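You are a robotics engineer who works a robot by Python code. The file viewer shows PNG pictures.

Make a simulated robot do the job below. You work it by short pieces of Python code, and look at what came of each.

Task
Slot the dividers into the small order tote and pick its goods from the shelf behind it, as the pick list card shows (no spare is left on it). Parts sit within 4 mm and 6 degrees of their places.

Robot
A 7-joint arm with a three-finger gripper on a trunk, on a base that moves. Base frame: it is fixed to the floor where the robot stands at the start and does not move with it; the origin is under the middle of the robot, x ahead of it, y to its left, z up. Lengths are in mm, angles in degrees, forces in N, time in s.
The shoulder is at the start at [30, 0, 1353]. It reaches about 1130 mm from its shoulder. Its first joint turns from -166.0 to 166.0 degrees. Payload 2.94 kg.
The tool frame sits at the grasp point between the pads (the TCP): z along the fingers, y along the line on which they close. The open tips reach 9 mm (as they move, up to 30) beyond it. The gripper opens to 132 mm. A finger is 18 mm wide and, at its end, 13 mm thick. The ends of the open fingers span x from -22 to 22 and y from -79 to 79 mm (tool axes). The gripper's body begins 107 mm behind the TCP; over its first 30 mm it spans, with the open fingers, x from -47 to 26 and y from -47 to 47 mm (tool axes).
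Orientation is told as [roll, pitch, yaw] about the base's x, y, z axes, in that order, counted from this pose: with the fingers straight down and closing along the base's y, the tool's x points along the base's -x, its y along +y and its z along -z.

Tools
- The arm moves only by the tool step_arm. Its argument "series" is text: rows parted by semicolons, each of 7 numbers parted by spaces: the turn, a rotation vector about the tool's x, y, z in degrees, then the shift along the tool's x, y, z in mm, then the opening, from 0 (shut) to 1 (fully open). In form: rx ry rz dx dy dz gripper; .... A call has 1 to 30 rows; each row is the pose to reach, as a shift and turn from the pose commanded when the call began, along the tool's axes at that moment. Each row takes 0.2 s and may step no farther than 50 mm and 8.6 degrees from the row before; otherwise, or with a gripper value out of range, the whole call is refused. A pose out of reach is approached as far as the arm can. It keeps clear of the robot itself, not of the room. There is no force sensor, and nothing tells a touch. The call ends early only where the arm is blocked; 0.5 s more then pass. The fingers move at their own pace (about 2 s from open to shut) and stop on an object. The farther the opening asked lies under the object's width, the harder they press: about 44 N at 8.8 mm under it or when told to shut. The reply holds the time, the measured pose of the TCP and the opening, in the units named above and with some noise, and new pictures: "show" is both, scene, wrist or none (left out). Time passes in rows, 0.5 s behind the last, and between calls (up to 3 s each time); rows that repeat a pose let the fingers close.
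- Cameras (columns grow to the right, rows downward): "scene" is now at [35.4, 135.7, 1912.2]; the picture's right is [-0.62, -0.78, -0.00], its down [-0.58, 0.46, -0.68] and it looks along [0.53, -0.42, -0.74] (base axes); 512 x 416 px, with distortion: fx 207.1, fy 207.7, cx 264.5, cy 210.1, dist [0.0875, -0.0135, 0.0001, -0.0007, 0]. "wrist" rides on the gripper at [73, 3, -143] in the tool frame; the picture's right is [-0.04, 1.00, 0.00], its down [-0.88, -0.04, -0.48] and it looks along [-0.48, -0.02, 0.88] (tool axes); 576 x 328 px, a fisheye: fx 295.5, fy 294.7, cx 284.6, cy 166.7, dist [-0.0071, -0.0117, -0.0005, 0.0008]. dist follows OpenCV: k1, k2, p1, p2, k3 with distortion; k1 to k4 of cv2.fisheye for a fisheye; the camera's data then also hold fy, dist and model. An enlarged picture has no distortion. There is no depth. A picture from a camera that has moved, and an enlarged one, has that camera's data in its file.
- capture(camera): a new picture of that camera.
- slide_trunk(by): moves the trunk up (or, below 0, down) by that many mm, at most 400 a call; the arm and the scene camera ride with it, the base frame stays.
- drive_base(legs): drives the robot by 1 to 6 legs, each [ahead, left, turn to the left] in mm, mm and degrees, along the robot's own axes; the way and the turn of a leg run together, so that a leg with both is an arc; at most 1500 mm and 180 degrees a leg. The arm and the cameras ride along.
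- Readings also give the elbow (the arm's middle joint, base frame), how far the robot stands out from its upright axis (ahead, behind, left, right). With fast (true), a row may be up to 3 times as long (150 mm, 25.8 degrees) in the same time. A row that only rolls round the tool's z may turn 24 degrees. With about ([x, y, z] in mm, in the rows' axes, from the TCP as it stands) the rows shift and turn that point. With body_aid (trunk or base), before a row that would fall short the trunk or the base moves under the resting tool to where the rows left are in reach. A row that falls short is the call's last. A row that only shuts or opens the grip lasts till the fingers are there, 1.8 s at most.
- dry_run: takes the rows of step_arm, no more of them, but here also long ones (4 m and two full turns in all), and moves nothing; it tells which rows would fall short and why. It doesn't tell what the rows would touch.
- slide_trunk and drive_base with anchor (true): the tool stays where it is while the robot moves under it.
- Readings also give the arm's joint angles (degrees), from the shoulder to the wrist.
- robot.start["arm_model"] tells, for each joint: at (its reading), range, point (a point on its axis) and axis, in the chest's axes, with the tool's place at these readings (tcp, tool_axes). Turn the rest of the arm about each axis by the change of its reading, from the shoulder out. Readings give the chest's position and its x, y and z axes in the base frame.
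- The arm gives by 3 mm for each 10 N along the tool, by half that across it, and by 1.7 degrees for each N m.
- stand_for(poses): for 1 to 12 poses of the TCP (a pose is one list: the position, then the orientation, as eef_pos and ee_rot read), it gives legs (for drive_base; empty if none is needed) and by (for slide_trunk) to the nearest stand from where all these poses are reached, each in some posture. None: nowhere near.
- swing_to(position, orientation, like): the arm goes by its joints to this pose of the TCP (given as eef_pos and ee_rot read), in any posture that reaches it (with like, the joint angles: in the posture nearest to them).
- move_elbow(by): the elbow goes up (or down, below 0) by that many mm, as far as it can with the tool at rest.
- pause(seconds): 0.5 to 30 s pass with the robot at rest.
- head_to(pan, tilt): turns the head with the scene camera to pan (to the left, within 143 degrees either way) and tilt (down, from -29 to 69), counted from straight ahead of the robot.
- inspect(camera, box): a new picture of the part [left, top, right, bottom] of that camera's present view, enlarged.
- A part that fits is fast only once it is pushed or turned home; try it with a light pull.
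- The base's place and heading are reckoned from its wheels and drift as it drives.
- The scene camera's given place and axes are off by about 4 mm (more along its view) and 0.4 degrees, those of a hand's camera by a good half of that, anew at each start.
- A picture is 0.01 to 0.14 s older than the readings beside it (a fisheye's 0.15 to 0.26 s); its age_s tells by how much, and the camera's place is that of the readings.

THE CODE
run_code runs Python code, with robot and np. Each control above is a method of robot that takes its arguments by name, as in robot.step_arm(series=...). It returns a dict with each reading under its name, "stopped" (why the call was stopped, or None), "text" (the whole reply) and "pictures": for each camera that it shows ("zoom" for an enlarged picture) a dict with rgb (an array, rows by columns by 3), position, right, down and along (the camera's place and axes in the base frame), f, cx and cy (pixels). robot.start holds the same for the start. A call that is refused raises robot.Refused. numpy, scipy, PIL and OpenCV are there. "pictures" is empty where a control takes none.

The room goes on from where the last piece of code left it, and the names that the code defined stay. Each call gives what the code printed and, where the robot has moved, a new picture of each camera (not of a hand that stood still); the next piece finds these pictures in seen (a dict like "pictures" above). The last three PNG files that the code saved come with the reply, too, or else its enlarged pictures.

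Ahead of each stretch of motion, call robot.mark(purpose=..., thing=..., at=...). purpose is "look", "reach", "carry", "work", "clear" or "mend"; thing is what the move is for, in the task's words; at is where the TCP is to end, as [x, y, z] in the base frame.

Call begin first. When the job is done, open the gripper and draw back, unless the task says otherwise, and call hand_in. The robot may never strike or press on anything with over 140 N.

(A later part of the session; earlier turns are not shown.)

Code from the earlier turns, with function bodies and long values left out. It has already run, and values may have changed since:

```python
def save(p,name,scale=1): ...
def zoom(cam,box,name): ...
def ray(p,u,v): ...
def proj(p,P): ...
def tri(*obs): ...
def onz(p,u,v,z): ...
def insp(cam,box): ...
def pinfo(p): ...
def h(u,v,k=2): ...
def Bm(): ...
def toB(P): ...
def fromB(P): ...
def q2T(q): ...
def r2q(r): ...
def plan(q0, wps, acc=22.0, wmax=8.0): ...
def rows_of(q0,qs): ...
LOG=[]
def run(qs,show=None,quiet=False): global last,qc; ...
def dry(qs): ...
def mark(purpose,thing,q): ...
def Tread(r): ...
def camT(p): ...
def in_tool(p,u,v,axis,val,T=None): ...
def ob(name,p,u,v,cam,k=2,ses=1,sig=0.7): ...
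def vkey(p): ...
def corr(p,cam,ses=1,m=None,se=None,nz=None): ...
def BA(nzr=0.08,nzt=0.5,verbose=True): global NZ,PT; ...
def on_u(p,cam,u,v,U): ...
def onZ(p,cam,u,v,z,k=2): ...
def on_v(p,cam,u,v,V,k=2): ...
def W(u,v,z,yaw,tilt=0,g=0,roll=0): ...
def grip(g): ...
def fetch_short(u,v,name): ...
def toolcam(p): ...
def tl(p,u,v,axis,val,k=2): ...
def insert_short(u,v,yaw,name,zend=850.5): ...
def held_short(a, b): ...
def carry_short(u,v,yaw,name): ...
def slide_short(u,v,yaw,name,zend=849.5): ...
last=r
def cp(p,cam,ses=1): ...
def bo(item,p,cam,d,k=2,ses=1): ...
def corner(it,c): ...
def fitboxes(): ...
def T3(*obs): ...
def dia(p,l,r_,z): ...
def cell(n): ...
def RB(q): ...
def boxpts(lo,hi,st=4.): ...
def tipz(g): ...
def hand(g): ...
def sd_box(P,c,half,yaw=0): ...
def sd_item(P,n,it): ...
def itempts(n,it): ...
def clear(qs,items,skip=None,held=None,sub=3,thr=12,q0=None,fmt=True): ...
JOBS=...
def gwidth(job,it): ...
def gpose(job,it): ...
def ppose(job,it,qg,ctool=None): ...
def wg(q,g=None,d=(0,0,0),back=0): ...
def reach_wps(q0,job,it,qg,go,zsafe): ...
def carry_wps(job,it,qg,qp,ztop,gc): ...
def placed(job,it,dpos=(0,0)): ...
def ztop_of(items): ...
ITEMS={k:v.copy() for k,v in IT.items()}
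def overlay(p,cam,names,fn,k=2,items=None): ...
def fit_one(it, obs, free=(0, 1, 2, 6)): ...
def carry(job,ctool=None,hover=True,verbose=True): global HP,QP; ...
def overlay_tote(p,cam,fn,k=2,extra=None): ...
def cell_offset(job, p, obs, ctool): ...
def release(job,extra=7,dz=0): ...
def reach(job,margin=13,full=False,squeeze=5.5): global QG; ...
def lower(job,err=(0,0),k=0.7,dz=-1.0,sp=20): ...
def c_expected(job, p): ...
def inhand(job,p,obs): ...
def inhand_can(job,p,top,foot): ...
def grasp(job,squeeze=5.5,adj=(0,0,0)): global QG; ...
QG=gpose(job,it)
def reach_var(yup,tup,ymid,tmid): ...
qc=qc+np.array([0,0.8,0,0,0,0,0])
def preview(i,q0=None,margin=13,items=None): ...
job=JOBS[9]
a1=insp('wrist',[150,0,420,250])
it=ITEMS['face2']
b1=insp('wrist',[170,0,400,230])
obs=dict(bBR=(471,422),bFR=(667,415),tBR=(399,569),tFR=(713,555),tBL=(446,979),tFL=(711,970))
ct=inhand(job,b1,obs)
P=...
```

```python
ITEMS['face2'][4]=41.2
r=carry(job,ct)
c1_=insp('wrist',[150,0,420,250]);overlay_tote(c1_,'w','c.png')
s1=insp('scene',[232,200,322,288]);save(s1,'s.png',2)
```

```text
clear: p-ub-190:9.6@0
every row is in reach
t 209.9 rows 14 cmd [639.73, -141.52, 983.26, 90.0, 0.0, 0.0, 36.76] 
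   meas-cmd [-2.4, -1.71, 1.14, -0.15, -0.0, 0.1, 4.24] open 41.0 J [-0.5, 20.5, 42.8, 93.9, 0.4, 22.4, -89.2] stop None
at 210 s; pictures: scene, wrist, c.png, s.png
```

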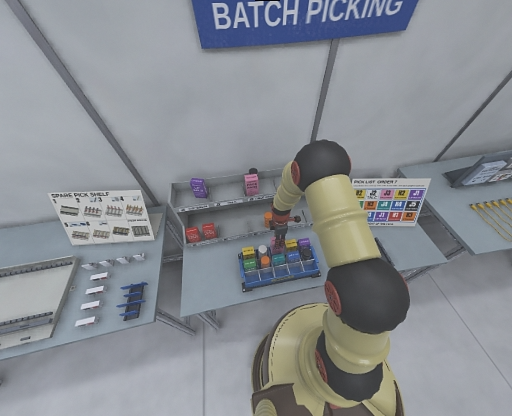

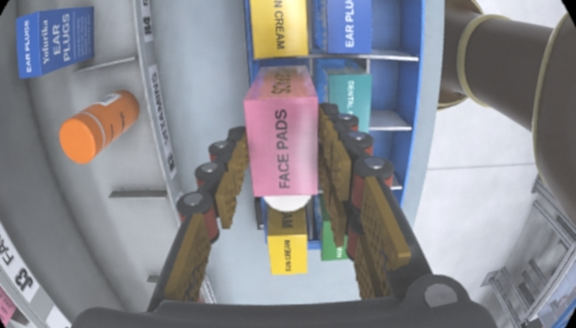

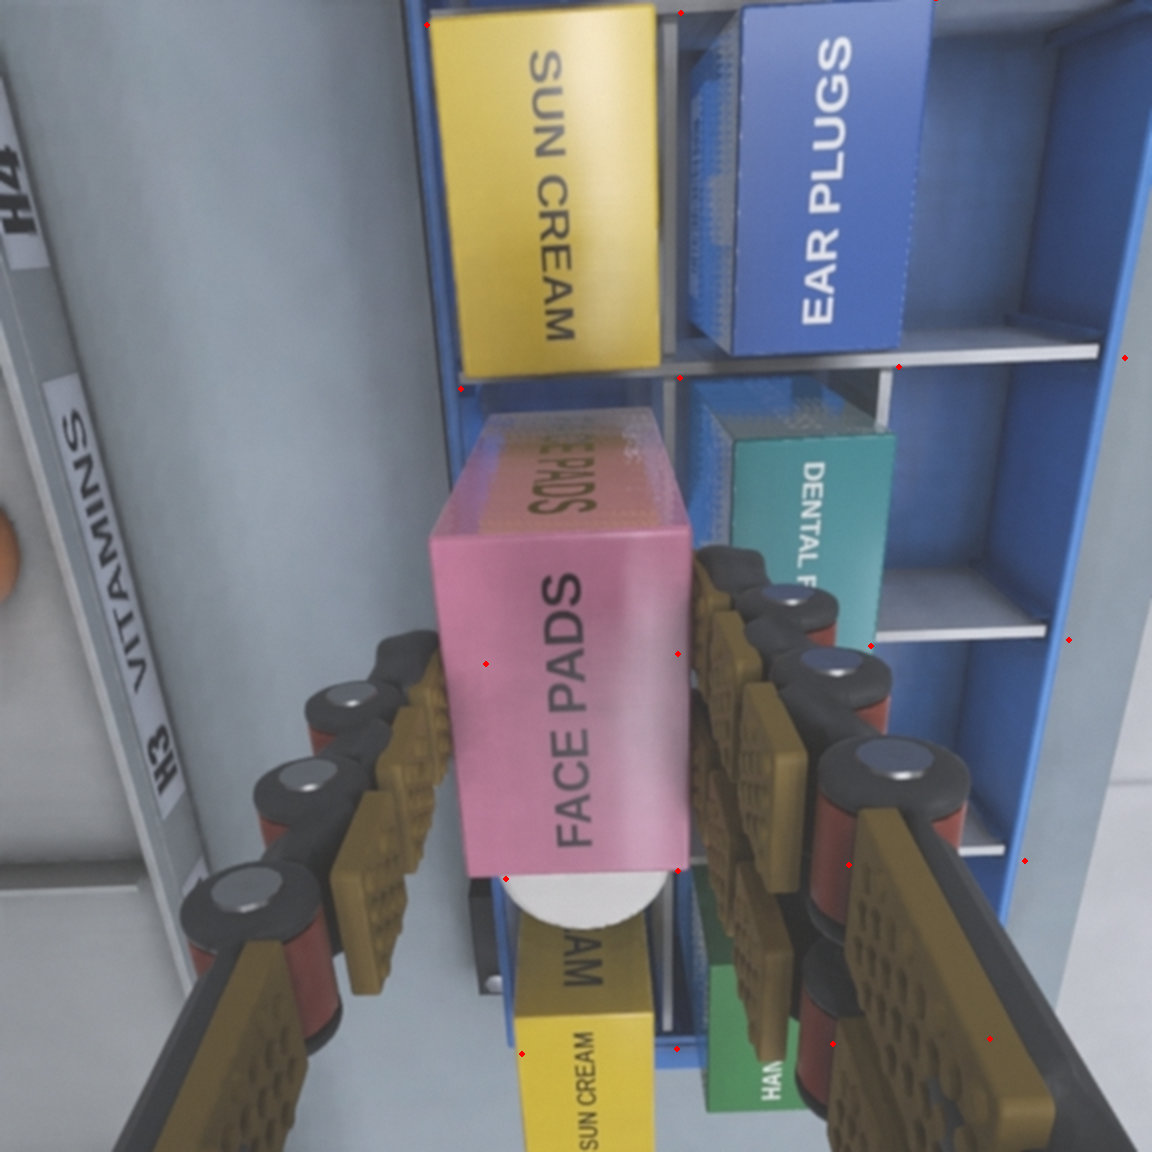

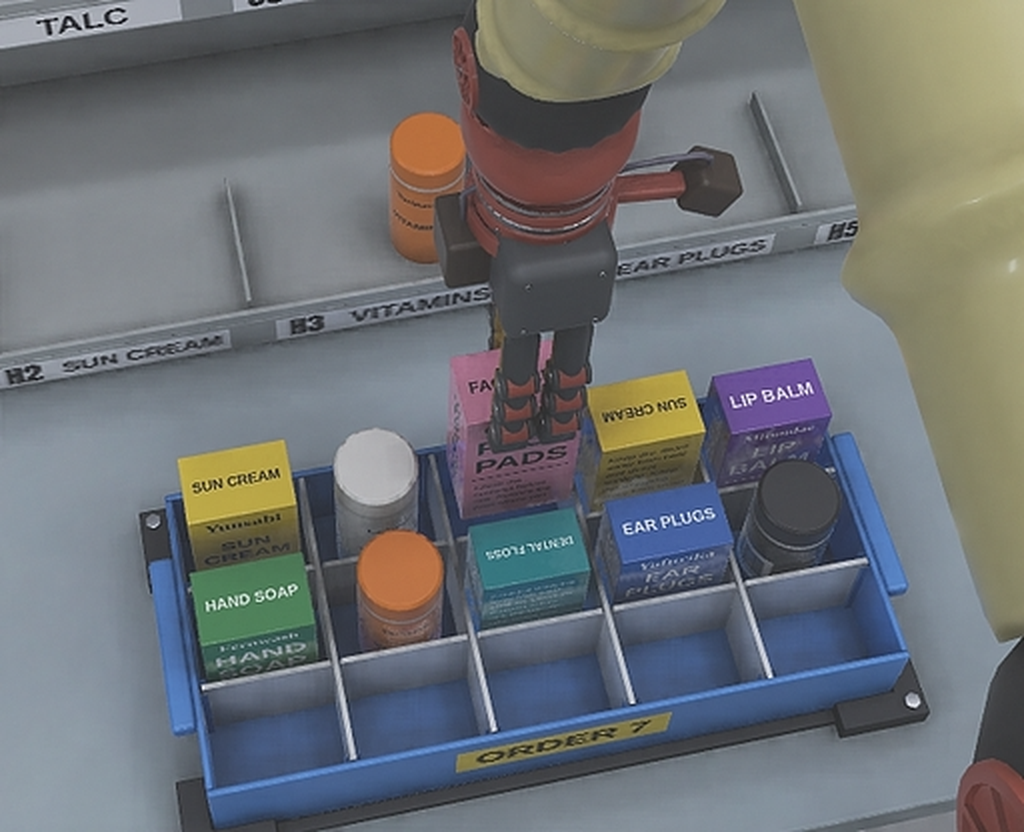

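```python
e_=cell_offset(job,c1_,{(28.25,-38.3):(670,372),(-28.25,-38.3):(886,361),(-85,-38.3):(1108,351),(-85,38.3):(1053,631),(85,-38.3):(452,381)},ct)
print([proj(toolcam(c1_),ct+np.array(x)) for x in [(0,0,0)]])
```

```text
tote shift in picture [ 2.9 -1.4 -2.5] rms 0.86 foot - place [-3.3  0.3 75.1]
[array([[287.8, 268.5]])]
at 210 s; pictures: none, as the robot has not moved
```

```python
r=lower(job,e_,k=0.85,dz=-1.3,sp=18)
d1=insp('wrist',[150,0,420,250]);save(d1,'d.png',2)
s1=insp('scene',[232,215,322,288]);save(s1,'s.png',1)
```

```text
clear: p-tu85:3.0@1 p-tv-38:4.8@1 p-tv38:5.3@1 h-floss1:8.2@4 p-tu28:9.5@1
t 211.2 rows 5 cmd [642.55, -141.8, 908.96, 90.0, 0.0, 0.0, 36.76] 
   meas-cmd [-1.09, 2.05, 2.84, -0.15, -0.0, 0.2, 4.24] open 41.0 J [-0.6, 29.2, 45.1, 88.3, 0.4, 17.3, -89.2] stop None
at 211 s; pictures: scene, wrist, d.png, s.png
```

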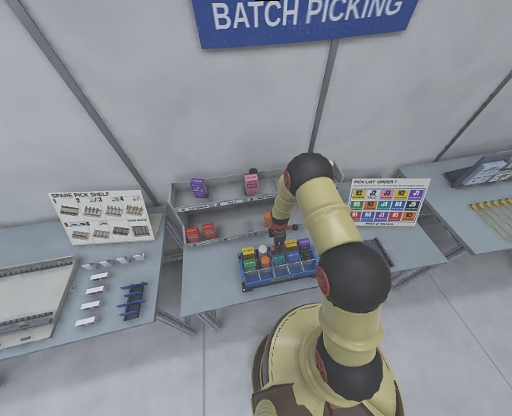

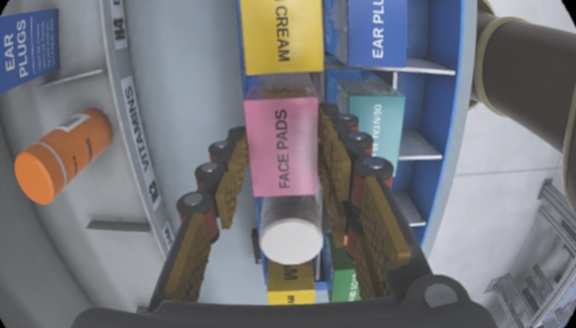

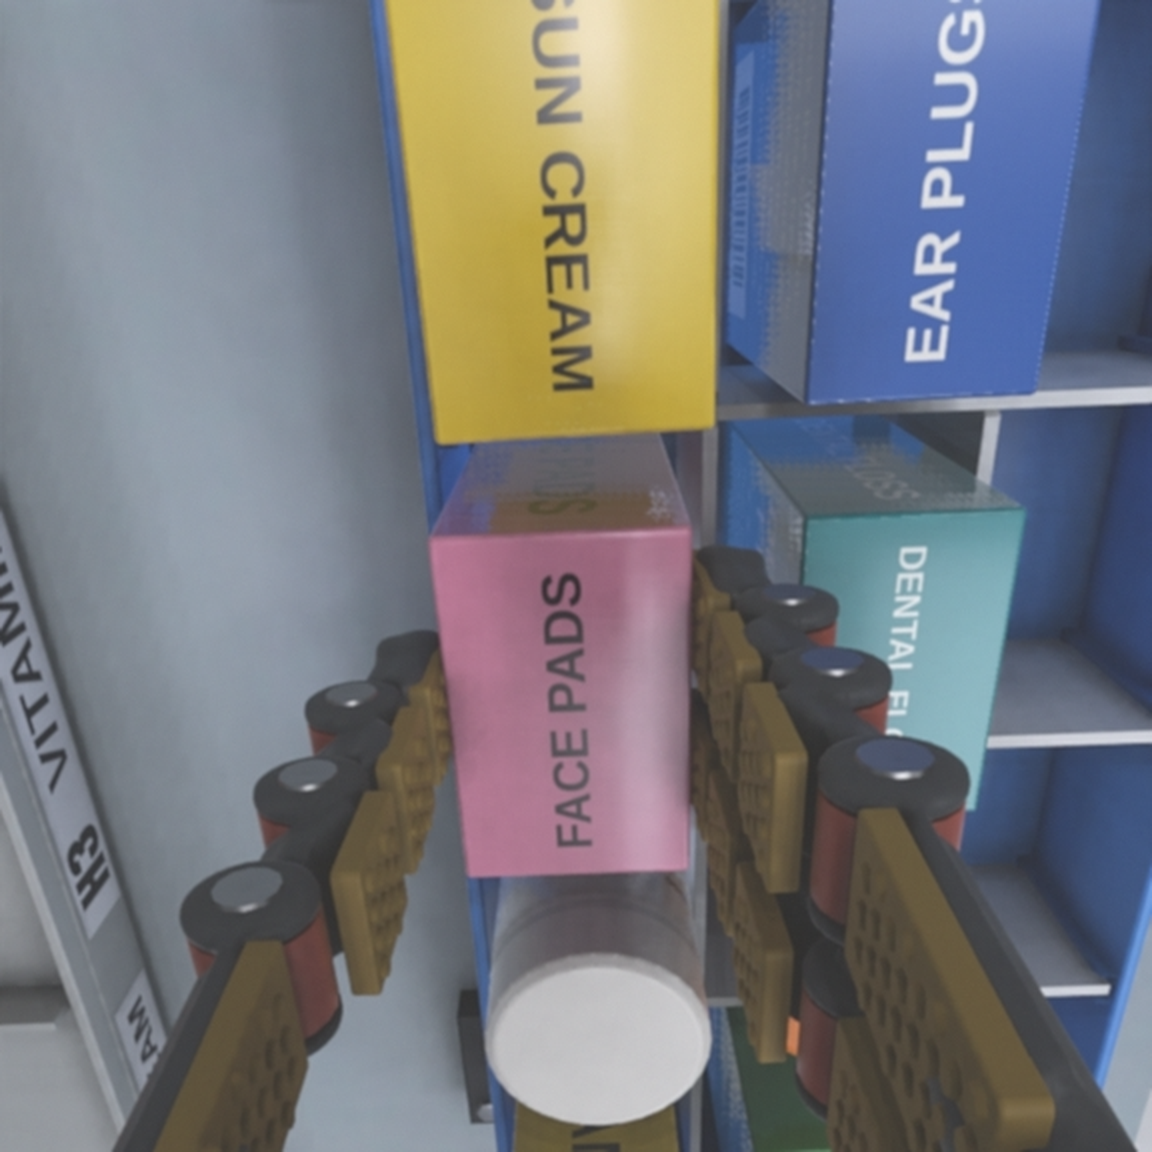

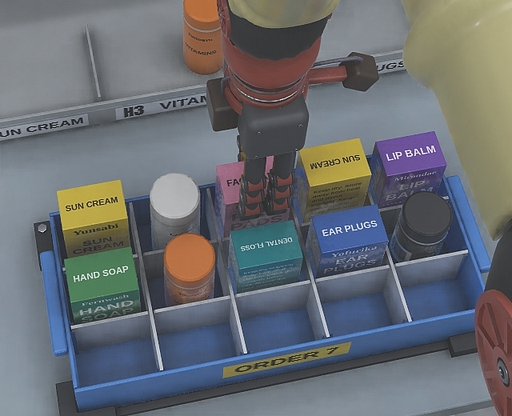

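```python
I2=dict(ITEMS);I2[job[0]]=placed(job,ITEMS[job[0]])
print(clear([wg(qc,47),wg(qc,47,d=(0,0,40))],I2,sub=8))
preview(10,wg(qc,47),13,I2)
```

```text
h-face2:-0.2@0 h-floss1:5.3@0
reach rows 18 clear h-face2:-0.2@0 h-vit2:6.5@16 h-floss1:9.5@0
every row is in reach
carry rows 18 clear p-tu-28:3.6@14 p-tu-85:3.8@14 p-wax2:10.6@12
every row is in reach
 release + 4 h-vit2:2.0@0
 release + 5.5 h-vit2:2.8@0
 release + 7 h-vit2:3.5@0
 release + 9 h-vit2:4.5@0
at 211 s; pictures: scene, wrist
```

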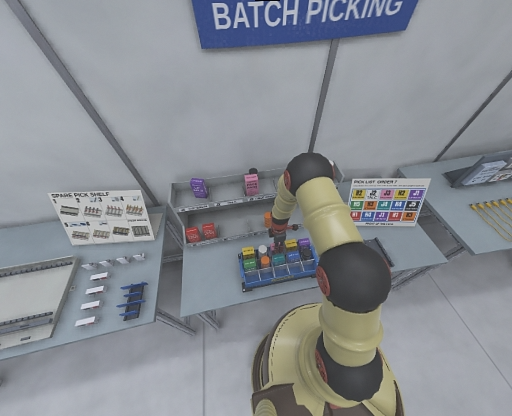

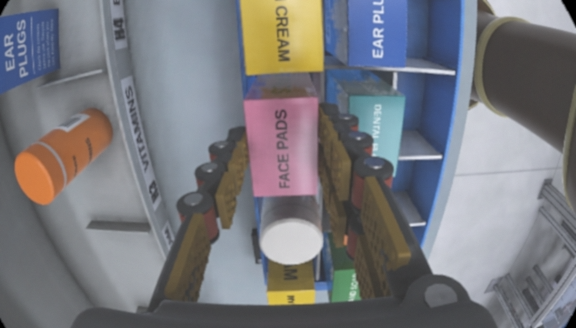

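```python
release(job,6.5,0)
ITEMS['face2'][0]+=1.5
job=JOBS[10]; r=reach(job,13)
a1=insp('wrist',[150,0,420,250]);overlay(a1,'w',list(ITEMS),'a.png')
s1=insp('scene',[232,215,322,288]);save(s1,'s.png',1)
```

```text
t 212.7 rows 1 cmd [642.55, -141.8, 908.96, 90.0, 0.0, 0.0, 47.5] 
   meas-cmd [0.01, -0.14, 0.64, -0.05, -0.1, 0.1, 0.0] open 47.5 J [-0.6, 30.2, 43.6, 89.4, 0.2, 16.5, -88.9] stop None
clear: h-face2:1.6@0 h-vit2:6.5@17 h-floss1:9.8@0
t 216.2 rows 15 cmd [817.43, -134.4, 971.62, 0.0, 15.0, 0.0, 59.4] 
   meas-cmd [-0.87, 1.35, 0.48, -0.05, -0.2, 0.2, -1.1] open 58.3 J [-1.0, 37.0, 31.4, 81.0, -0.7, 15.4, 2.4] stop None
at 216 s; pictures: scene, wrist, a.png, s.png
```

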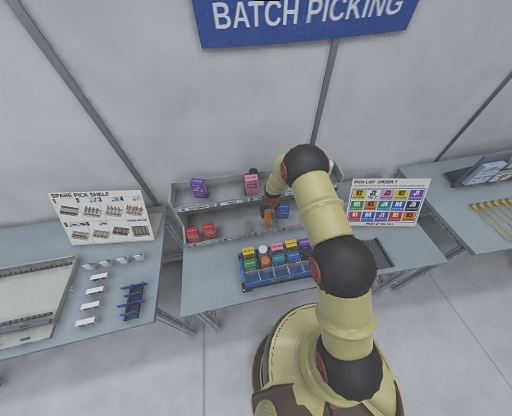

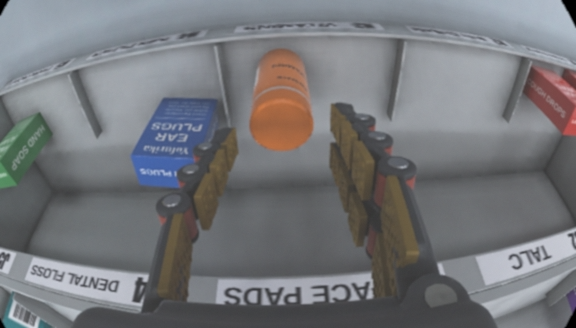

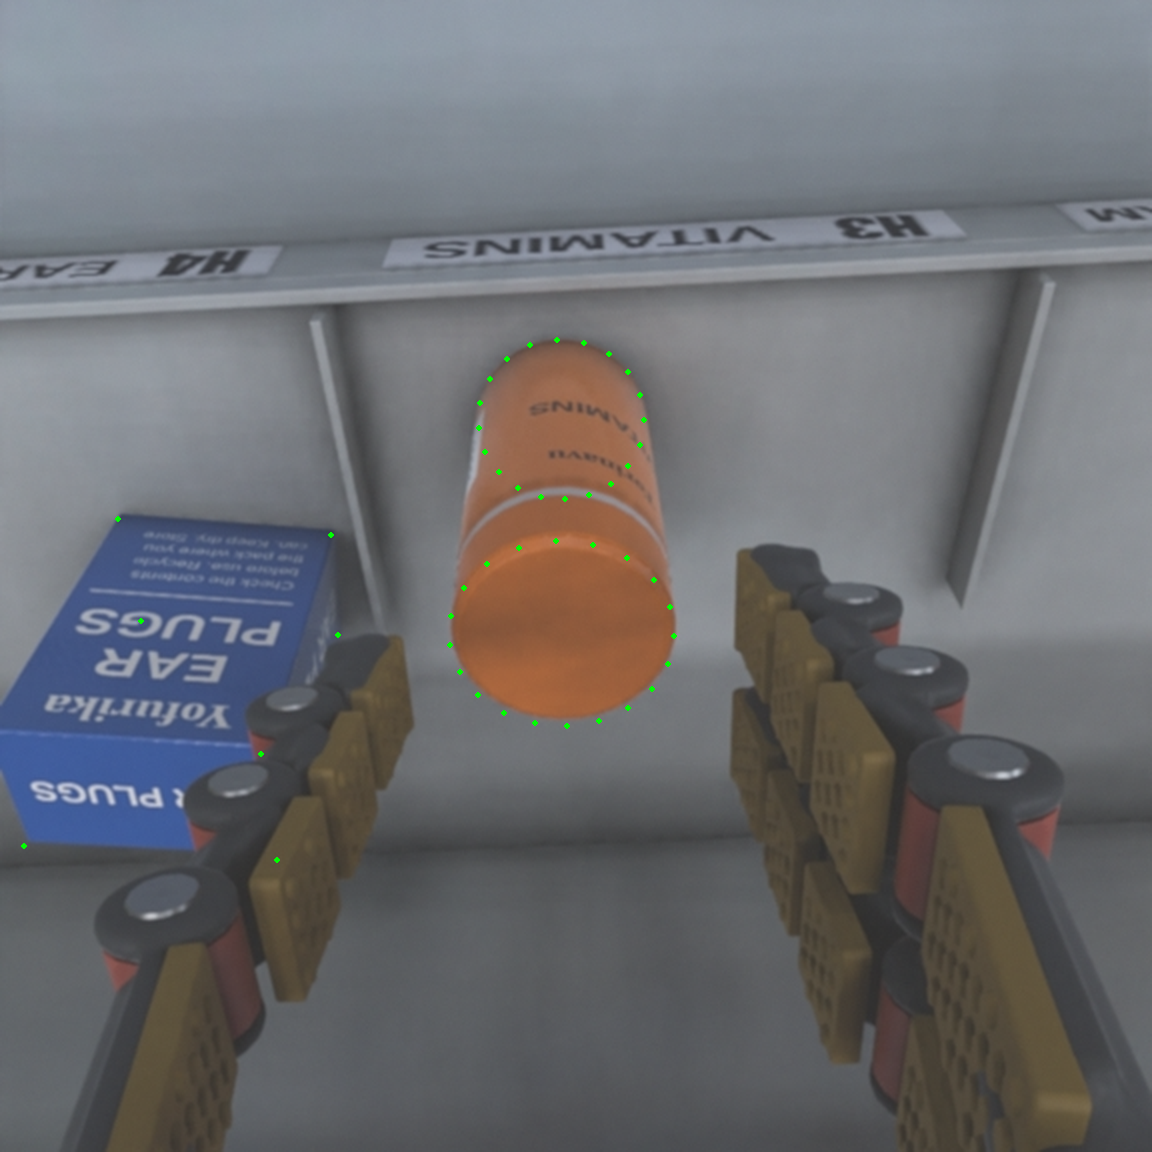

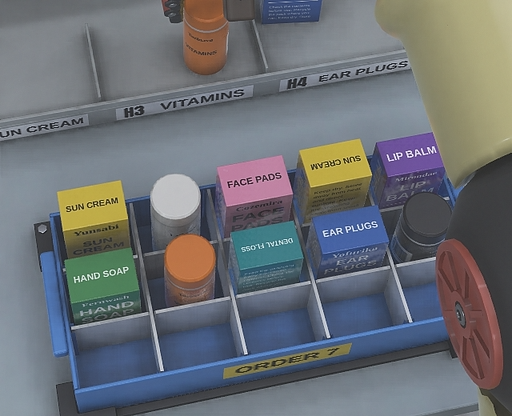

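```python
r=grasp(job,5.5)
b1=insp('wrist',[170,0,400,230]);overlay(b1,'w',['vit2'],'b.png')
```

```text
t 218.4 rows 5 cmd [829.85, -134.4, 925.26, 0.0, 15.0, 0.0, 40.9] 
   meas-cmd [-2.63, 0.57, 0.04, 0.05, -0.2, 0.1, 5.7] open 46.6 J [-1.0, 43.2, 31.6, 76.3, -0.9, 13.8, 2.4] stop None
at 218 s; pictures: scene, wrist, b.png
```

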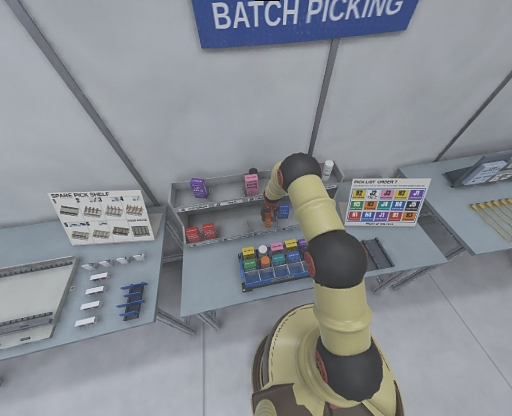

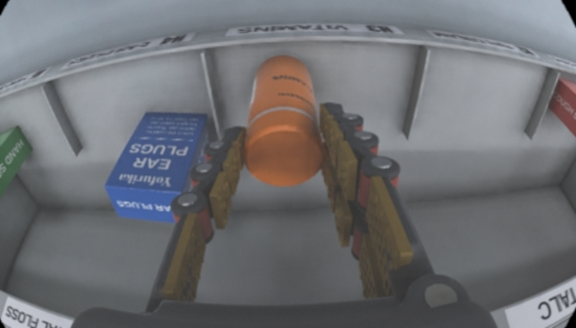

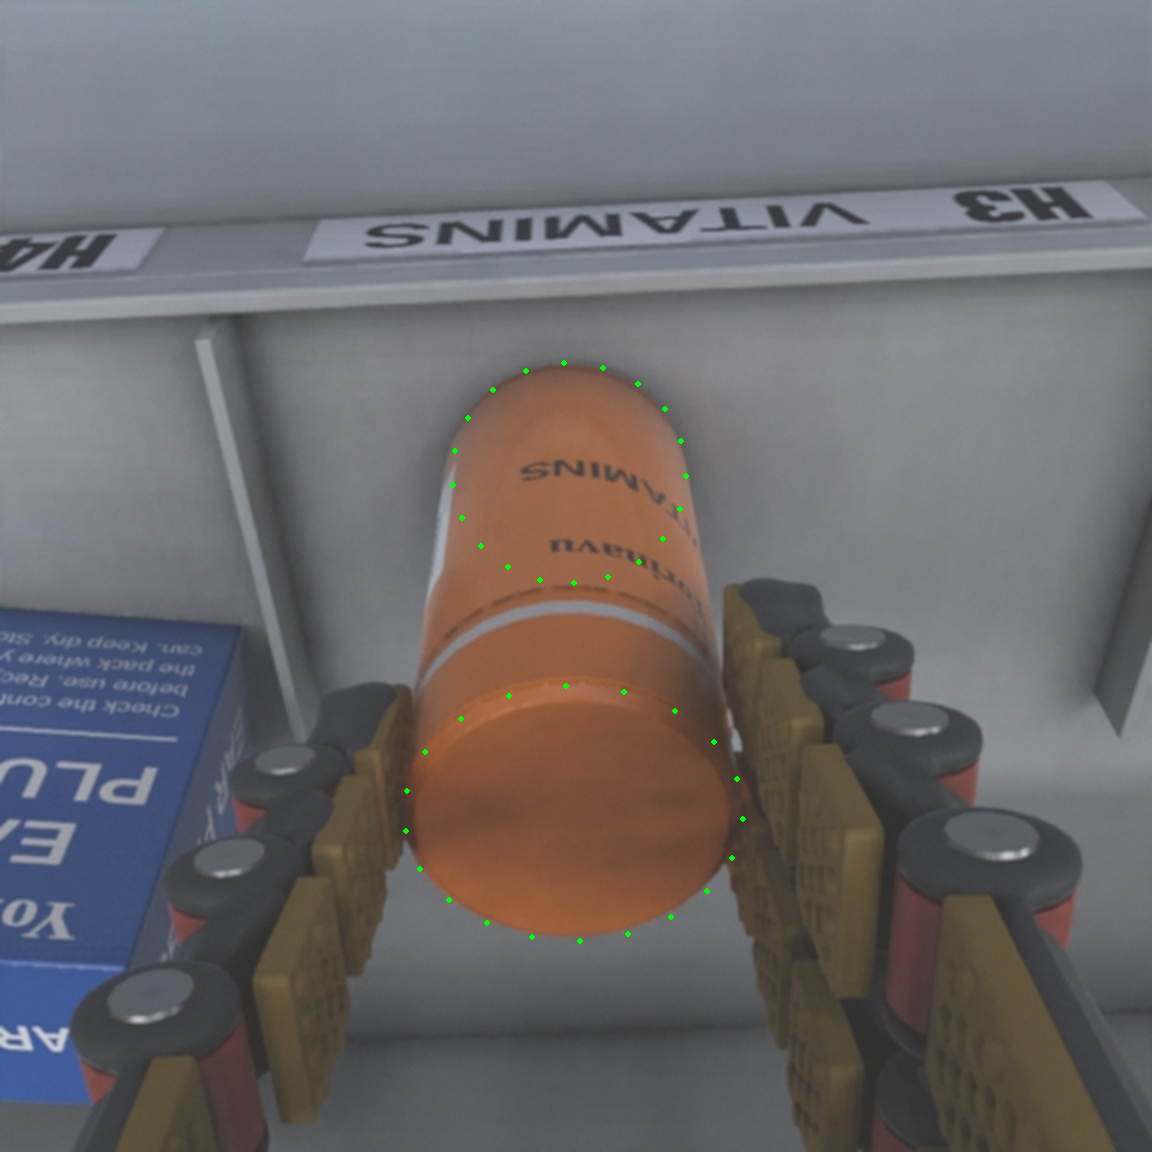

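```python
ct=inhand_can(job,b1,[(566,685),(461,718),(675,711),(408,815),(450,897),(578,937),(705,888),(740,818)],[(564,365),(493,391),(638,385),(468,420),(665,410)])
r=carry(job,ct)
c1_=insp('wrist',[150,0,420,250]);overlay_tote(c1_,'w','c.png')
```

```text
foot shift (bench axes) [ 1.8 -0.   0.9] lean [-0.1  0.1] dh -0.2 rms mm 0.12
clear: p-wax2:10.6@12 p-tu-85:11.6@13
every row is in reach
t 222.3 rows 14 cmd [519.03, -294.68, 967.55, 0.0, 15.0, 0.0, 40.9] 
   meas-cmd [-3.77, 2.72, -1.65, -0.05, 0.0, 0.2, 5.7] open 46.6 J [25.2, -19.3, 89.2, 89.2, 42.6, 9.6, -66.0] stop None
at 222 s; pictures: scene, wrist, c.png
```

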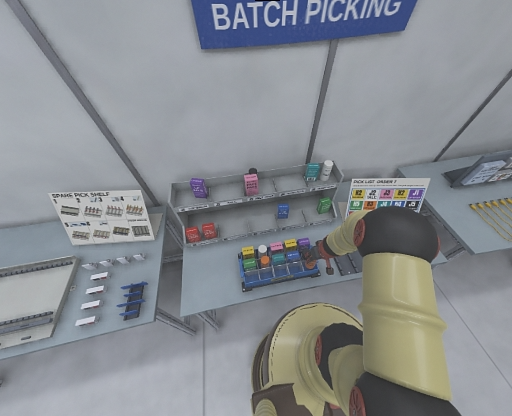

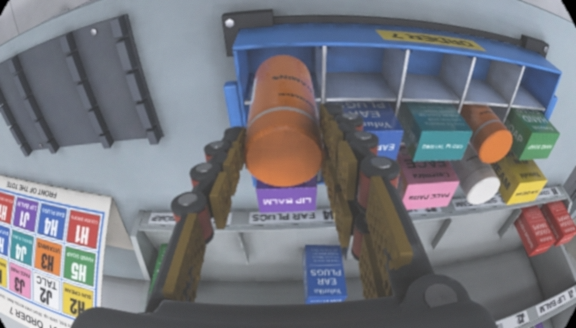

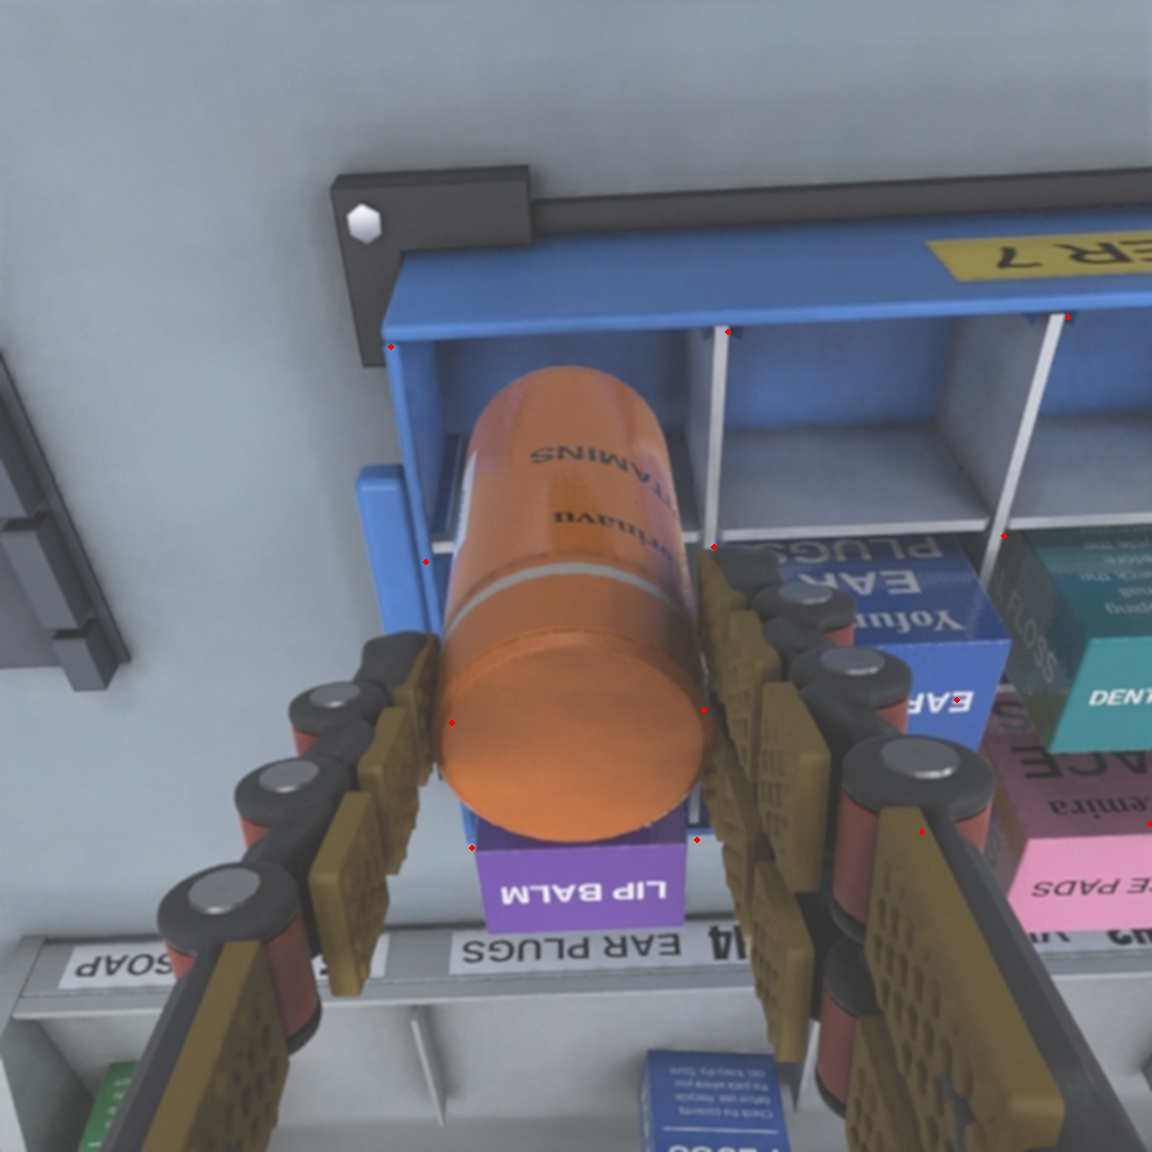

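```python
e_=cell_offset(job,c1_,{(-28.25,-115):(711,535),(-28.25,-38.3):(997,523),(-85,-115):(722,324),(-85,-38.3):(1058,310),(-85,-192):(390,338),(-28.25,-192):(424,549)},ct)
rr=robot.capture(camera='wrist');print(rr['text'][:600])
def campose(p):
    c,Rc=camT(p);ct_,Rt=camT(toolcam(p));return toB(c-Rc@Rt.T@ct_)
print(campose(c1_)-qc[:3],campose(rr['pictures']['wrist'])-qc[:3],campose(b1)-QG[:3])
```

```text
tote shift in picture [-1.  -0.8 -3.4] rms 1.03 foot - place [-1.3  3.3 72.9]
taken
[-3.9  2.2 -1.9] [-3.9  2.2 -1.9] [-2.5 -0.1  0.2]
at 222 s; pictures: none, as the robot has not moved
```

```python
r=lower(job,e_,k=0.7,dz=0.8,sp=17)
d1=insp('wrist',[150,0,420,250]);overlay_tote(d1,'w','d.png')
s1=insp('scene',[242,215,332,288]);save(s1,'s.png',1)
```

```text
clear: p-tu-28:2.7@1 p-tu-85:4.7@0 p-wax2:9.8@0 p-tv-192:10.6@0
t 223.8 rows 5 cmd [519.94, -297.01, 895.35, 0.0, 15.0, 0.0, 40.9] 
   meas-cmd [-2.35, 0.6, -0.35, 0.05, 0.0, 0.2, 5.7] open 46.6 J [25.6, -10.9, 96.1, 78.6, 70.0, 7.0, -94.1] stop None
at 224 s; pictures: scene, wrist, d.png, s.png
```

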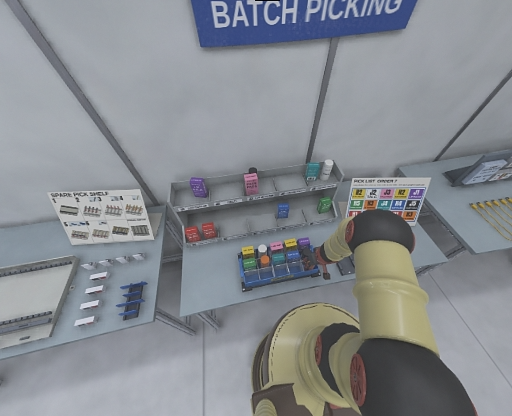

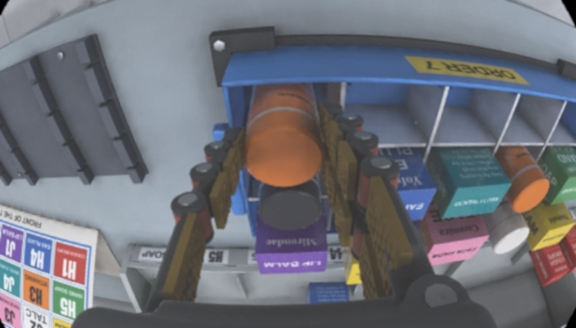

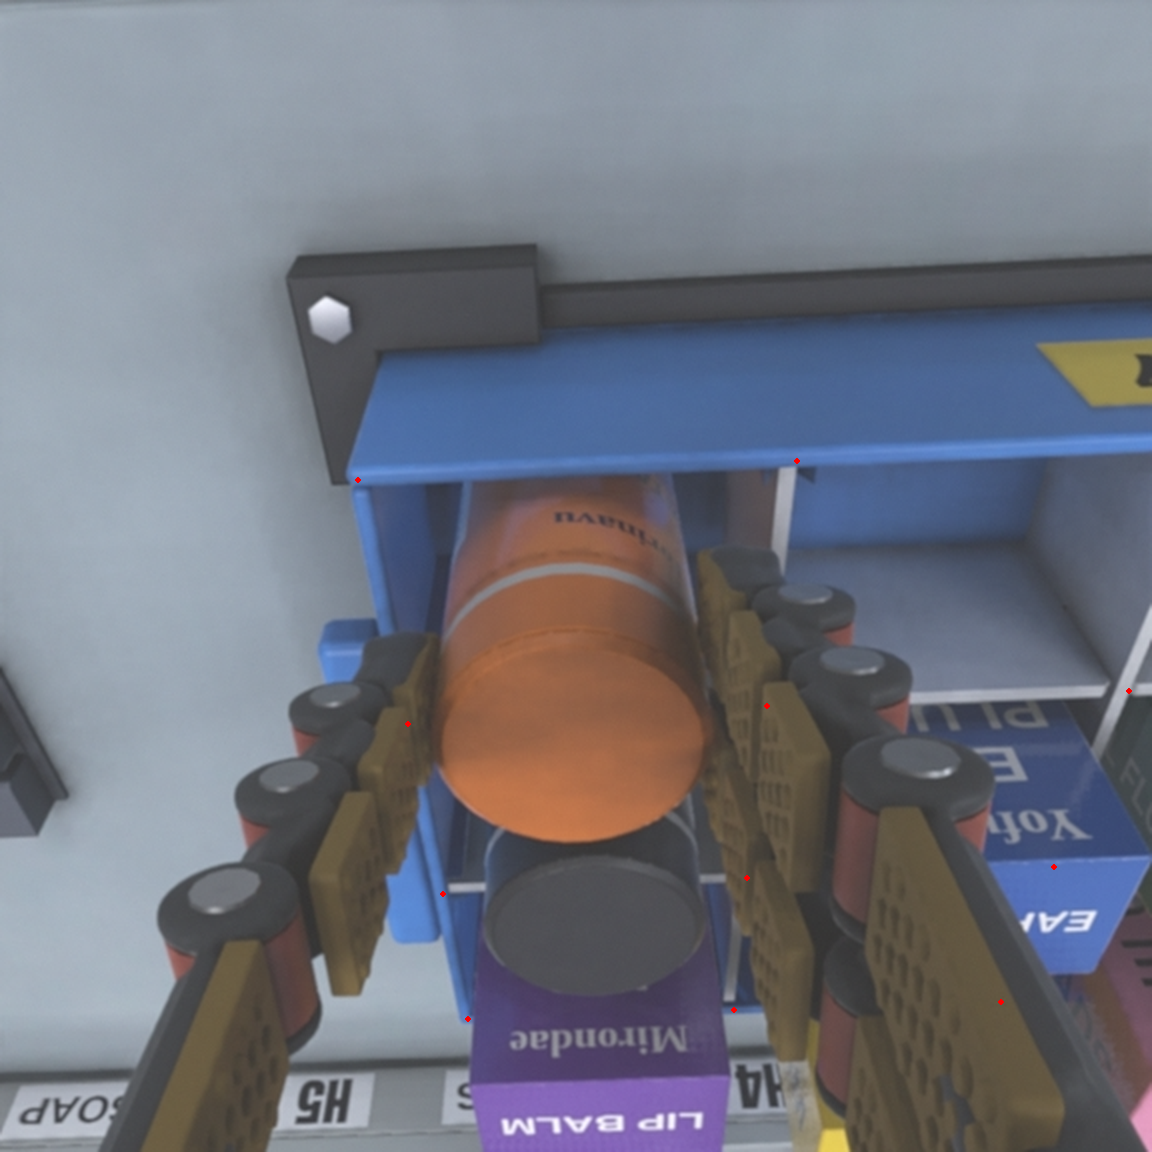

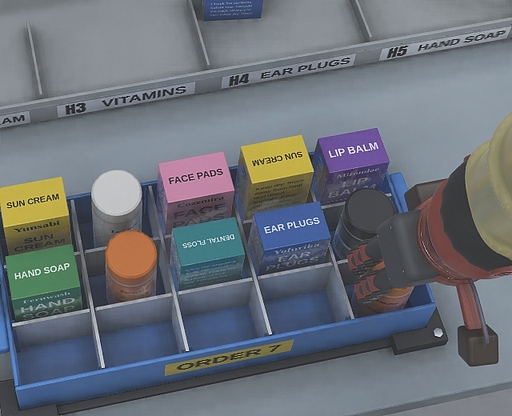

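```python
e2=cell_offset(job,d1,{(-85,-115):(788,462),(-85,-192):(357,478),(-28.25,-38.3):(1119,688),(28.25,-192):(440,887)},ct)
I2=dict(ITEMS);I2[job[0]]=placed(job,ITEMS[job[0]])
print(clear([wg(qc,54),wg(qc,54,d=(0,0,40))],I2,sub=8))
preview(11,wg(qc,54),10,I2)
```

```text
tote shift in picture [ 0.8 -0.9 -2.1] rms 0.67 foot - place [0.4 0.1 1.1]
h-vit2:1.5@0
reach rows 20 clear h-vit2:1.6@0 h-cough1:2.2@19 h-cough2:5.0@18
every row is in reach
carry rows 22 clear h-vit2:4.6@21 p-tv-38:6.0@18 p-tv-115:6.9@18 p-tu-28:7.1@18 p-tu-85:7.2@18 p-lb169:9.2@0 p-llip:11.3@0
would fall short: row 16 (row 16: joint 5 at its end (1 is at the shoulder); short by 28.0 mm and 0.0 degrees; another posture of the arm reaches the last pose; with body_aid the robot looks for a place from which the rows are in reach)
 release + 4 h-cough2:2.0@0 h-vit2:2.7@0
 release + 5.5 h-vit2:2.0@0 h-cough2:2.7@0
 release + 7 h-vit2:1.2@0 h-cough2:3.5@0
 release + 9 h-vit2:0.3@0 h-cough2:4.5@0
at 224 s; pictures: scene, wrist
```

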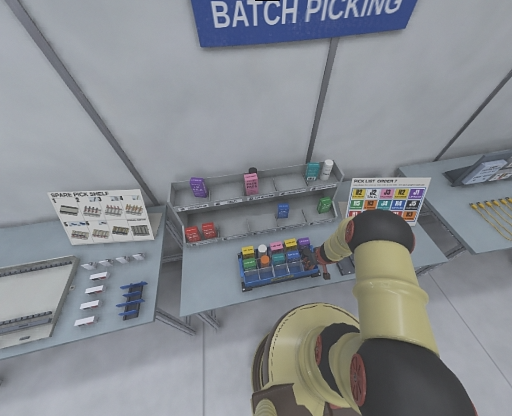

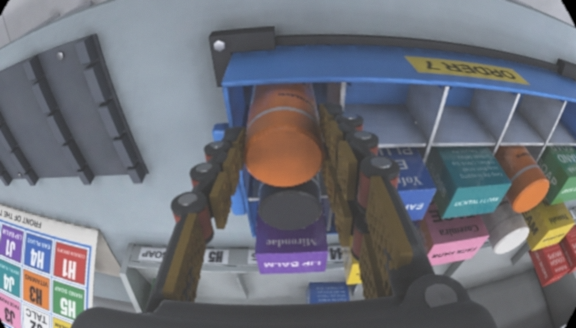

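```python
import types
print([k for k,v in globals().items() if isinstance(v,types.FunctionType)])
print(robot.start['arm_model'])
print(last['text'])
for q,m,r_ in LOG[-60:]:
    print(r_['t'],np.round(q[:5],0).tolist(),r_['joint angles'],r_['chest position'][2] if 'chest position' in r_ else '')
```

```text
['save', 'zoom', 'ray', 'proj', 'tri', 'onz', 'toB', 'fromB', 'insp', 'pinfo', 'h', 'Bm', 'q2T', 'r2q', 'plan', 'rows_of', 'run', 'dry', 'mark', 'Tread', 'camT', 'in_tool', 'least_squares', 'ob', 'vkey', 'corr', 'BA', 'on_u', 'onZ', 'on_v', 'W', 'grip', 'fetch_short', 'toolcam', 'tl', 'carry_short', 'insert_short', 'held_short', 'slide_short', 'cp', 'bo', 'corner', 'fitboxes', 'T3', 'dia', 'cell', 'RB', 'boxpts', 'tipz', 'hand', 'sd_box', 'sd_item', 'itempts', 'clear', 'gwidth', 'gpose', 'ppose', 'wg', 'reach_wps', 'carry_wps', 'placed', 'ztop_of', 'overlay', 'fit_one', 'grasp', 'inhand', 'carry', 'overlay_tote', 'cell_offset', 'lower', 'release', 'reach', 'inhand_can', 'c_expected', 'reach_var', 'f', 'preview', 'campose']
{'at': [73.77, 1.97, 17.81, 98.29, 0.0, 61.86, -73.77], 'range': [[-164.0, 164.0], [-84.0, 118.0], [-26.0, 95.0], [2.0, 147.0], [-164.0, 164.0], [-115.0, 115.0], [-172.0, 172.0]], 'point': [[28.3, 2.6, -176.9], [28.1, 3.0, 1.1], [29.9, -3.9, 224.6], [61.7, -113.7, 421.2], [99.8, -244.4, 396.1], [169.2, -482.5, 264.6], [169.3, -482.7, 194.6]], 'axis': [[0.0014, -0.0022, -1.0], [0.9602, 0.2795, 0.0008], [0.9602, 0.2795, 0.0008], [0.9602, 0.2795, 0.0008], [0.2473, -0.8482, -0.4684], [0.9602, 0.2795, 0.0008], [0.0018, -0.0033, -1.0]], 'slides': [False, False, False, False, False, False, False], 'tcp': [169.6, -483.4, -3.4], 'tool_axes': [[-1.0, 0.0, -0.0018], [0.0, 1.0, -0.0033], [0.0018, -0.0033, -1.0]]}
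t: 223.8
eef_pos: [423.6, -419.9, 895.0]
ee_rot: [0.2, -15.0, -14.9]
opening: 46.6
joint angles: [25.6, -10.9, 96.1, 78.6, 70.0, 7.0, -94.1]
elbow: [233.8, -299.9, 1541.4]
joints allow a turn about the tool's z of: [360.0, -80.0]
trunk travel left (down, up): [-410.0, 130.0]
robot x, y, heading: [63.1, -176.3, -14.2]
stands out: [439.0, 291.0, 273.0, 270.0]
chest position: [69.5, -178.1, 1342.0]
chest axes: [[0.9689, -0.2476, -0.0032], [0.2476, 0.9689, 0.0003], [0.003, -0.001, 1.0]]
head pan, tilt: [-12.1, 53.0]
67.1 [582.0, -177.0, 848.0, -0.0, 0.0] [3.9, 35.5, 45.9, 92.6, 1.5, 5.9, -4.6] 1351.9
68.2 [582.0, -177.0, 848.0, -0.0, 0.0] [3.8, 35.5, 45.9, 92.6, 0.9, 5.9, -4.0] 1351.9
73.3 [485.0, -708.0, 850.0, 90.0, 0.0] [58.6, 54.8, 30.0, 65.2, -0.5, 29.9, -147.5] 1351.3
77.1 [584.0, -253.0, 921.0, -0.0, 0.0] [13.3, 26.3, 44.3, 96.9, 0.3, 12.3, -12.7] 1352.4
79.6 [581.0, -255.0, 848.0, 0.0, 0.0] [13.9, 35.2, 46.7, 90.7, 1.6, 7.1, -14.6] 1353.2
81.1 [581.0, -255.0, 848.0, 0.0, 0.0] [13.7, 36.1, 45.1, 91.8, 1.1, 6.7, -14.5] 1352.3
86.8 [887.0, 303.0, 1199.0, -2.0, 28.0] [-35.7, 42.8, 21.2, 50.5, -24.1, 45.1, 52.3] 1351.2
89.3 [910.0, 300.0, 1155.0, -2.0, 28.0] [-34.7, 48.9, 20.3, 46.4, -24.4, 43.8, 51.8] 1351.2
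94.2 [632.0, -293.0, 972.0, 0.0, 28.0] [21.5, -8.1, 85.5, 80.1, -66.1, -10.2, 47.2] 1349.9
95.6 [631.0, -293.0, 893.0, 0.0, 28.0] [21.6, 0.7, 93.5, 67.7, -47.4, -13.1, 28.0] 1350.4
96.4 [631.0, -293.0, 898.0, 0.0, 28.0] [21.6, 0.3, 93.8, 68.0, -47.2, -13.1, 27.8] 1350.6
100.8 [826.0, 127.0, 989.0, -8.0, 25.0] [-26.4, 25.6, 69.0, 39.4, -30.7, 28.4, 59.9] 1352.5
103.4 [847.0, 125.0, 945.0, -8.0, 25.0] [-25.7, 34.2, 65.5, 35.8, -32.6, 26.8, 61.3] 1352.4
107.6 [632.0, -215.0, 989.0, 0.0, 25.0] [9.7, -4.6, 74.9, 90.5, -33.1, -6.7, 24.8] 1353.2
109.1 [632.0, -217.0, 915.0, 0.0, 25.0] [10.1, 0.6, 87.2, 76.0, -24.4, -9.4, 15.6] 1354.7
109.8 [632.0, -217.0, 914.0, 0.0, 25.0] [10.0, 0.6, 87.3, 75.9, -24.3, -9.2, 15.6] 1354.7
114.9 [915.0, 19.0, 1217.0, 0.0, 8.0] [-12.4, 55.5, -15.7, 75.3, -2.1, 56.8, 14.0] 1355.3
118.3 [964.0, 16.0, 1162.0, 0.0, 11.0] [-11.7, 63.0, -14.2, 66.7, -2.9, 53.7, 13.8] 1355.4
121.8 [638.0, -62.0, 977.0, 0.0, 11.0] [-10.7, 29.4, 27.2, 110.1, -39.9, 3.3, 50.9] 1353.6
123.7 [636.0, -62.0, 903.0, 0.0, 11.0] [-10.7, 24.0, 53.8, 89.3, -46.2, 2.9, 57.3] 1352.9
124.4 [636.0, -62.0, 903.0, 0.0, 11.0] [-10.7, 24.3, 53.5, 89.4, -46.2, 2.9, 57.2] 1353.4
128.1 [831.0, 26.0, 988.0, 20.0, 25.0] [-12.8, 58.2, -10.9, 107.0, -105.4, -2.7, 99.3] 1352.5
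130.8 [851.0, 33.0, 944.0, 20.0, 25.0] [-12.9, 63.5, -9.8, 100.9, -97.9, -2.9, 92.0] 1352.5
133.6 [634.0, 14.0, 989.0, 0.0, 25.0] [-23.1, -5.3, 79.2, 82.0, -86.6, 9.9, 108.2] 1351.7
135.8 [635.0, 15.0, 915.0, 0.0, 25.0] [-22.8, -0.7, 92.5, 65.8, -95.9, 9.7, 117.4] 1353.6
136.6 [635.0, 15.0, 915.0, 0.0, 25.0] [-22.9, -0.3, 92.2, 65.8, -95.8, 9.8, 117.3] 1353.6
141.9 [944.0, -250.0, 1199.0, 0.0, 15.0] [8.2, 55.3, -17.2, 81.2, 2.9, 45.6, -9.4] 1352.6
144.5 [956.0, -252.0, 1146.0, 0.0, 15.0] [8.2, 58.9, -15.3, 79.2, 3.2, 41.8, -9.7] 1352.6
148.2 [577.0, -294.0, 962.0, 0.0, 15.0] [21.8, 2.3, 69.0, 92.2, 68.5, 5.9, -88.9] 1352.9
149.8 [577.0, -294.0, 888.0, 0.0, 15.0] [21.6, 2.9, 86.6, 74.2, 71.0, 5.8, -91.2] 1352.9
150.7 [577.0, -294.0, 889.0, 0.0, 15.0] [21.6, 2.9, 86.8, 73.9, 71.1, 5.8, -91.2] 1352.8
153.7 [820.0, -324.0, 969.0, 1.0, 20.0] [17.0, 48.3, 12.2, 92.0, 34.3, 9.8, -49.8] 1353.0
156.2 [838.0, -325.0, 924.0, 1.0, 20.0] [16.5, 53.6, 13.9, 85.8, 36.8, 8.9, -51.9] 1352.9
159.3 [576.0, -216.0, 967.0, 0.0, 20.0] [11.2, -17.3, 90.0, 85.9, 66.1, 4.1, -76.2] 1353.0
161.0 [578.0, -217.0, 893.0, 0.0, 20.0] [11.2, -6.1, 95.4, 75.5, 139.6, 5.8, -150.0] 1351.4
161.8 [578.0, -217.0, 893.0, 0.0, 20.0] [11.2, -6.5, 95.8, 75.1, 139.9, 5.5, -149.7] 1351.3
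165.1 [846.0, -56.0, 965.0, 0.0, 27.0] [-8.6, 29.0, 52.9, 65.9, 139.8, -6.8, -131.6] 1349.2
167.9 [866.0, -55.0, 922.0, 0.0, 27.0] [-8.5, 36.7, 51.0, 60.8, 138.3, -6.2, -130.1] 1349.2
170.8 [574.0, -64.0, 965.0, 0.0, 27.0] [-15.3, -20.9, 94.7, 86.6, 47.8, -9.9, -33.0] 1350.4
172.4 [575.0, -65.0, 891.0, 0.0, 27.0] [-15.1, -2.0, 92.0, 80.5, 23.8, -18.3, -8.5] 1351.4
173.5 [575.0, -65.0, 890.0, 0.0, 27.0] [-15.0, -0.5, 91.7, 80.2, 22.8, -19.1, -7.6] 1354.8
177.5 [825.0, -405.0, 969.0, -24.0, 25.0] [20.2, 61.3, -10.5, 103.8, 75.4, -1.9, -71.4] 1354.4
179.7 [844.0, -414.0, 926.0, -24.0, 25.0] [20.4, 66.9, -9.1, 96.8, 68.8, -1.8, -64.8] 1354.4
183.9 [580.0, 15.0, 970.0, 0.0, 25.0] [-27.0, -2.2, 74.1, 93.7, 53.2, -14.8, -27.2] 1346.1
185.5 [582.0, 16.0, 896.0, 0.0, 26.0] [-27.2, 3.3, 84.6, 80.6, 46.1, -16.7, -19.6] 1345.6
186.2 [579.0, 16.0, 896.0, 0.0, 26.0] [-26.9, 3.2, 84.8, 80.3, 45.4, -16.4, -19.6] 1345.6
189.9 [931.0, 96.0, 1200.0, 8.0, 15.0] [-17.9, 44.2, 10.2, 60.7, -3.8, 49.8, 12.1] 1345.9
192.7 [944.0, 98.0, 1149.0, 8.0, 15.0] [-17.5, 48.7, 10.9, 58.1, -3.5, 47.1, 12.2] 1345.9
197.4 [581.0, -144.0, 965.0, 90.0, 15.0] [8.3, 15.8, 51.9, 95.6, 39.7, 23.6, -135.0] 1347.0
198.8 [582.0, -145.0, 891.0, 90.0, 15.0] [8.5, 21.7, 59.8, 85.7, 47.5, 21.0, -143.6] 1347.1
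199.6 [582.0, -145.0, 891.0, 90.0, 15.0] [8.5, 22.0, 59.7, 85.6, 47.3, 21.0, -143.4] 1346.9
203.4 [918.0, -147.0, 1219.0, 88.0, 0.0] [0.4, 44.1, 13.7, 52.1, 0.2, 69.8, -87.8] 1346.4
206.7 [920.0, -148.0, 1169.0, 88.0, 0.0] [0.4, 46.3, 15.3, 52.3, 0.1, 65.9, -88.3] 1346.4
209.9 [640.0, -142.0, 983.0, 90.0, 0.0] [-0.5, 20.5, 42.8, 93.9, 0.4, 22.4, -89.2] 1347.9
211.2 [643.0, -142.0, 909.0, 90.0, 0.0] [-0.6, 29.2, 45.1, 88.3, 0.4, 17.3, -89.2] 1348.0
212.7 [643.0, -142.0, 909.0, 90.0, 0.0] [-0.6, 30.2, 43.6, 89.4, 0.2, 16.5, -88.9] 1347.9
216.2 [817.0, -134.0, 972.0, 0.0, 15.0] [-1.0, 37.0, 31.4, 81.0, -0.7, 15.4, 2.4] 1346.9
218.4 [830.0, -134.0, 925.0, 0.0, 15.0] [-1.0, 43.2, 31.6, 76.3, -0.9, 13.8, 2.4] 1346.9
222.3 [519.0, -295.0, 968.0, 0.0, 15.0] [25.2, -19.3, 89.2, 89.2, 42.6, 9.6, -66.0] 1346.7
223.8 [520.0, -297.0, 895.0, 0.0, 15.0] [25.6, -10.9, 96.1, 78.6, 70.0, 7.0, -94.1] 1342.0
at 224 s; pictures: none, as the robot has not moved
```

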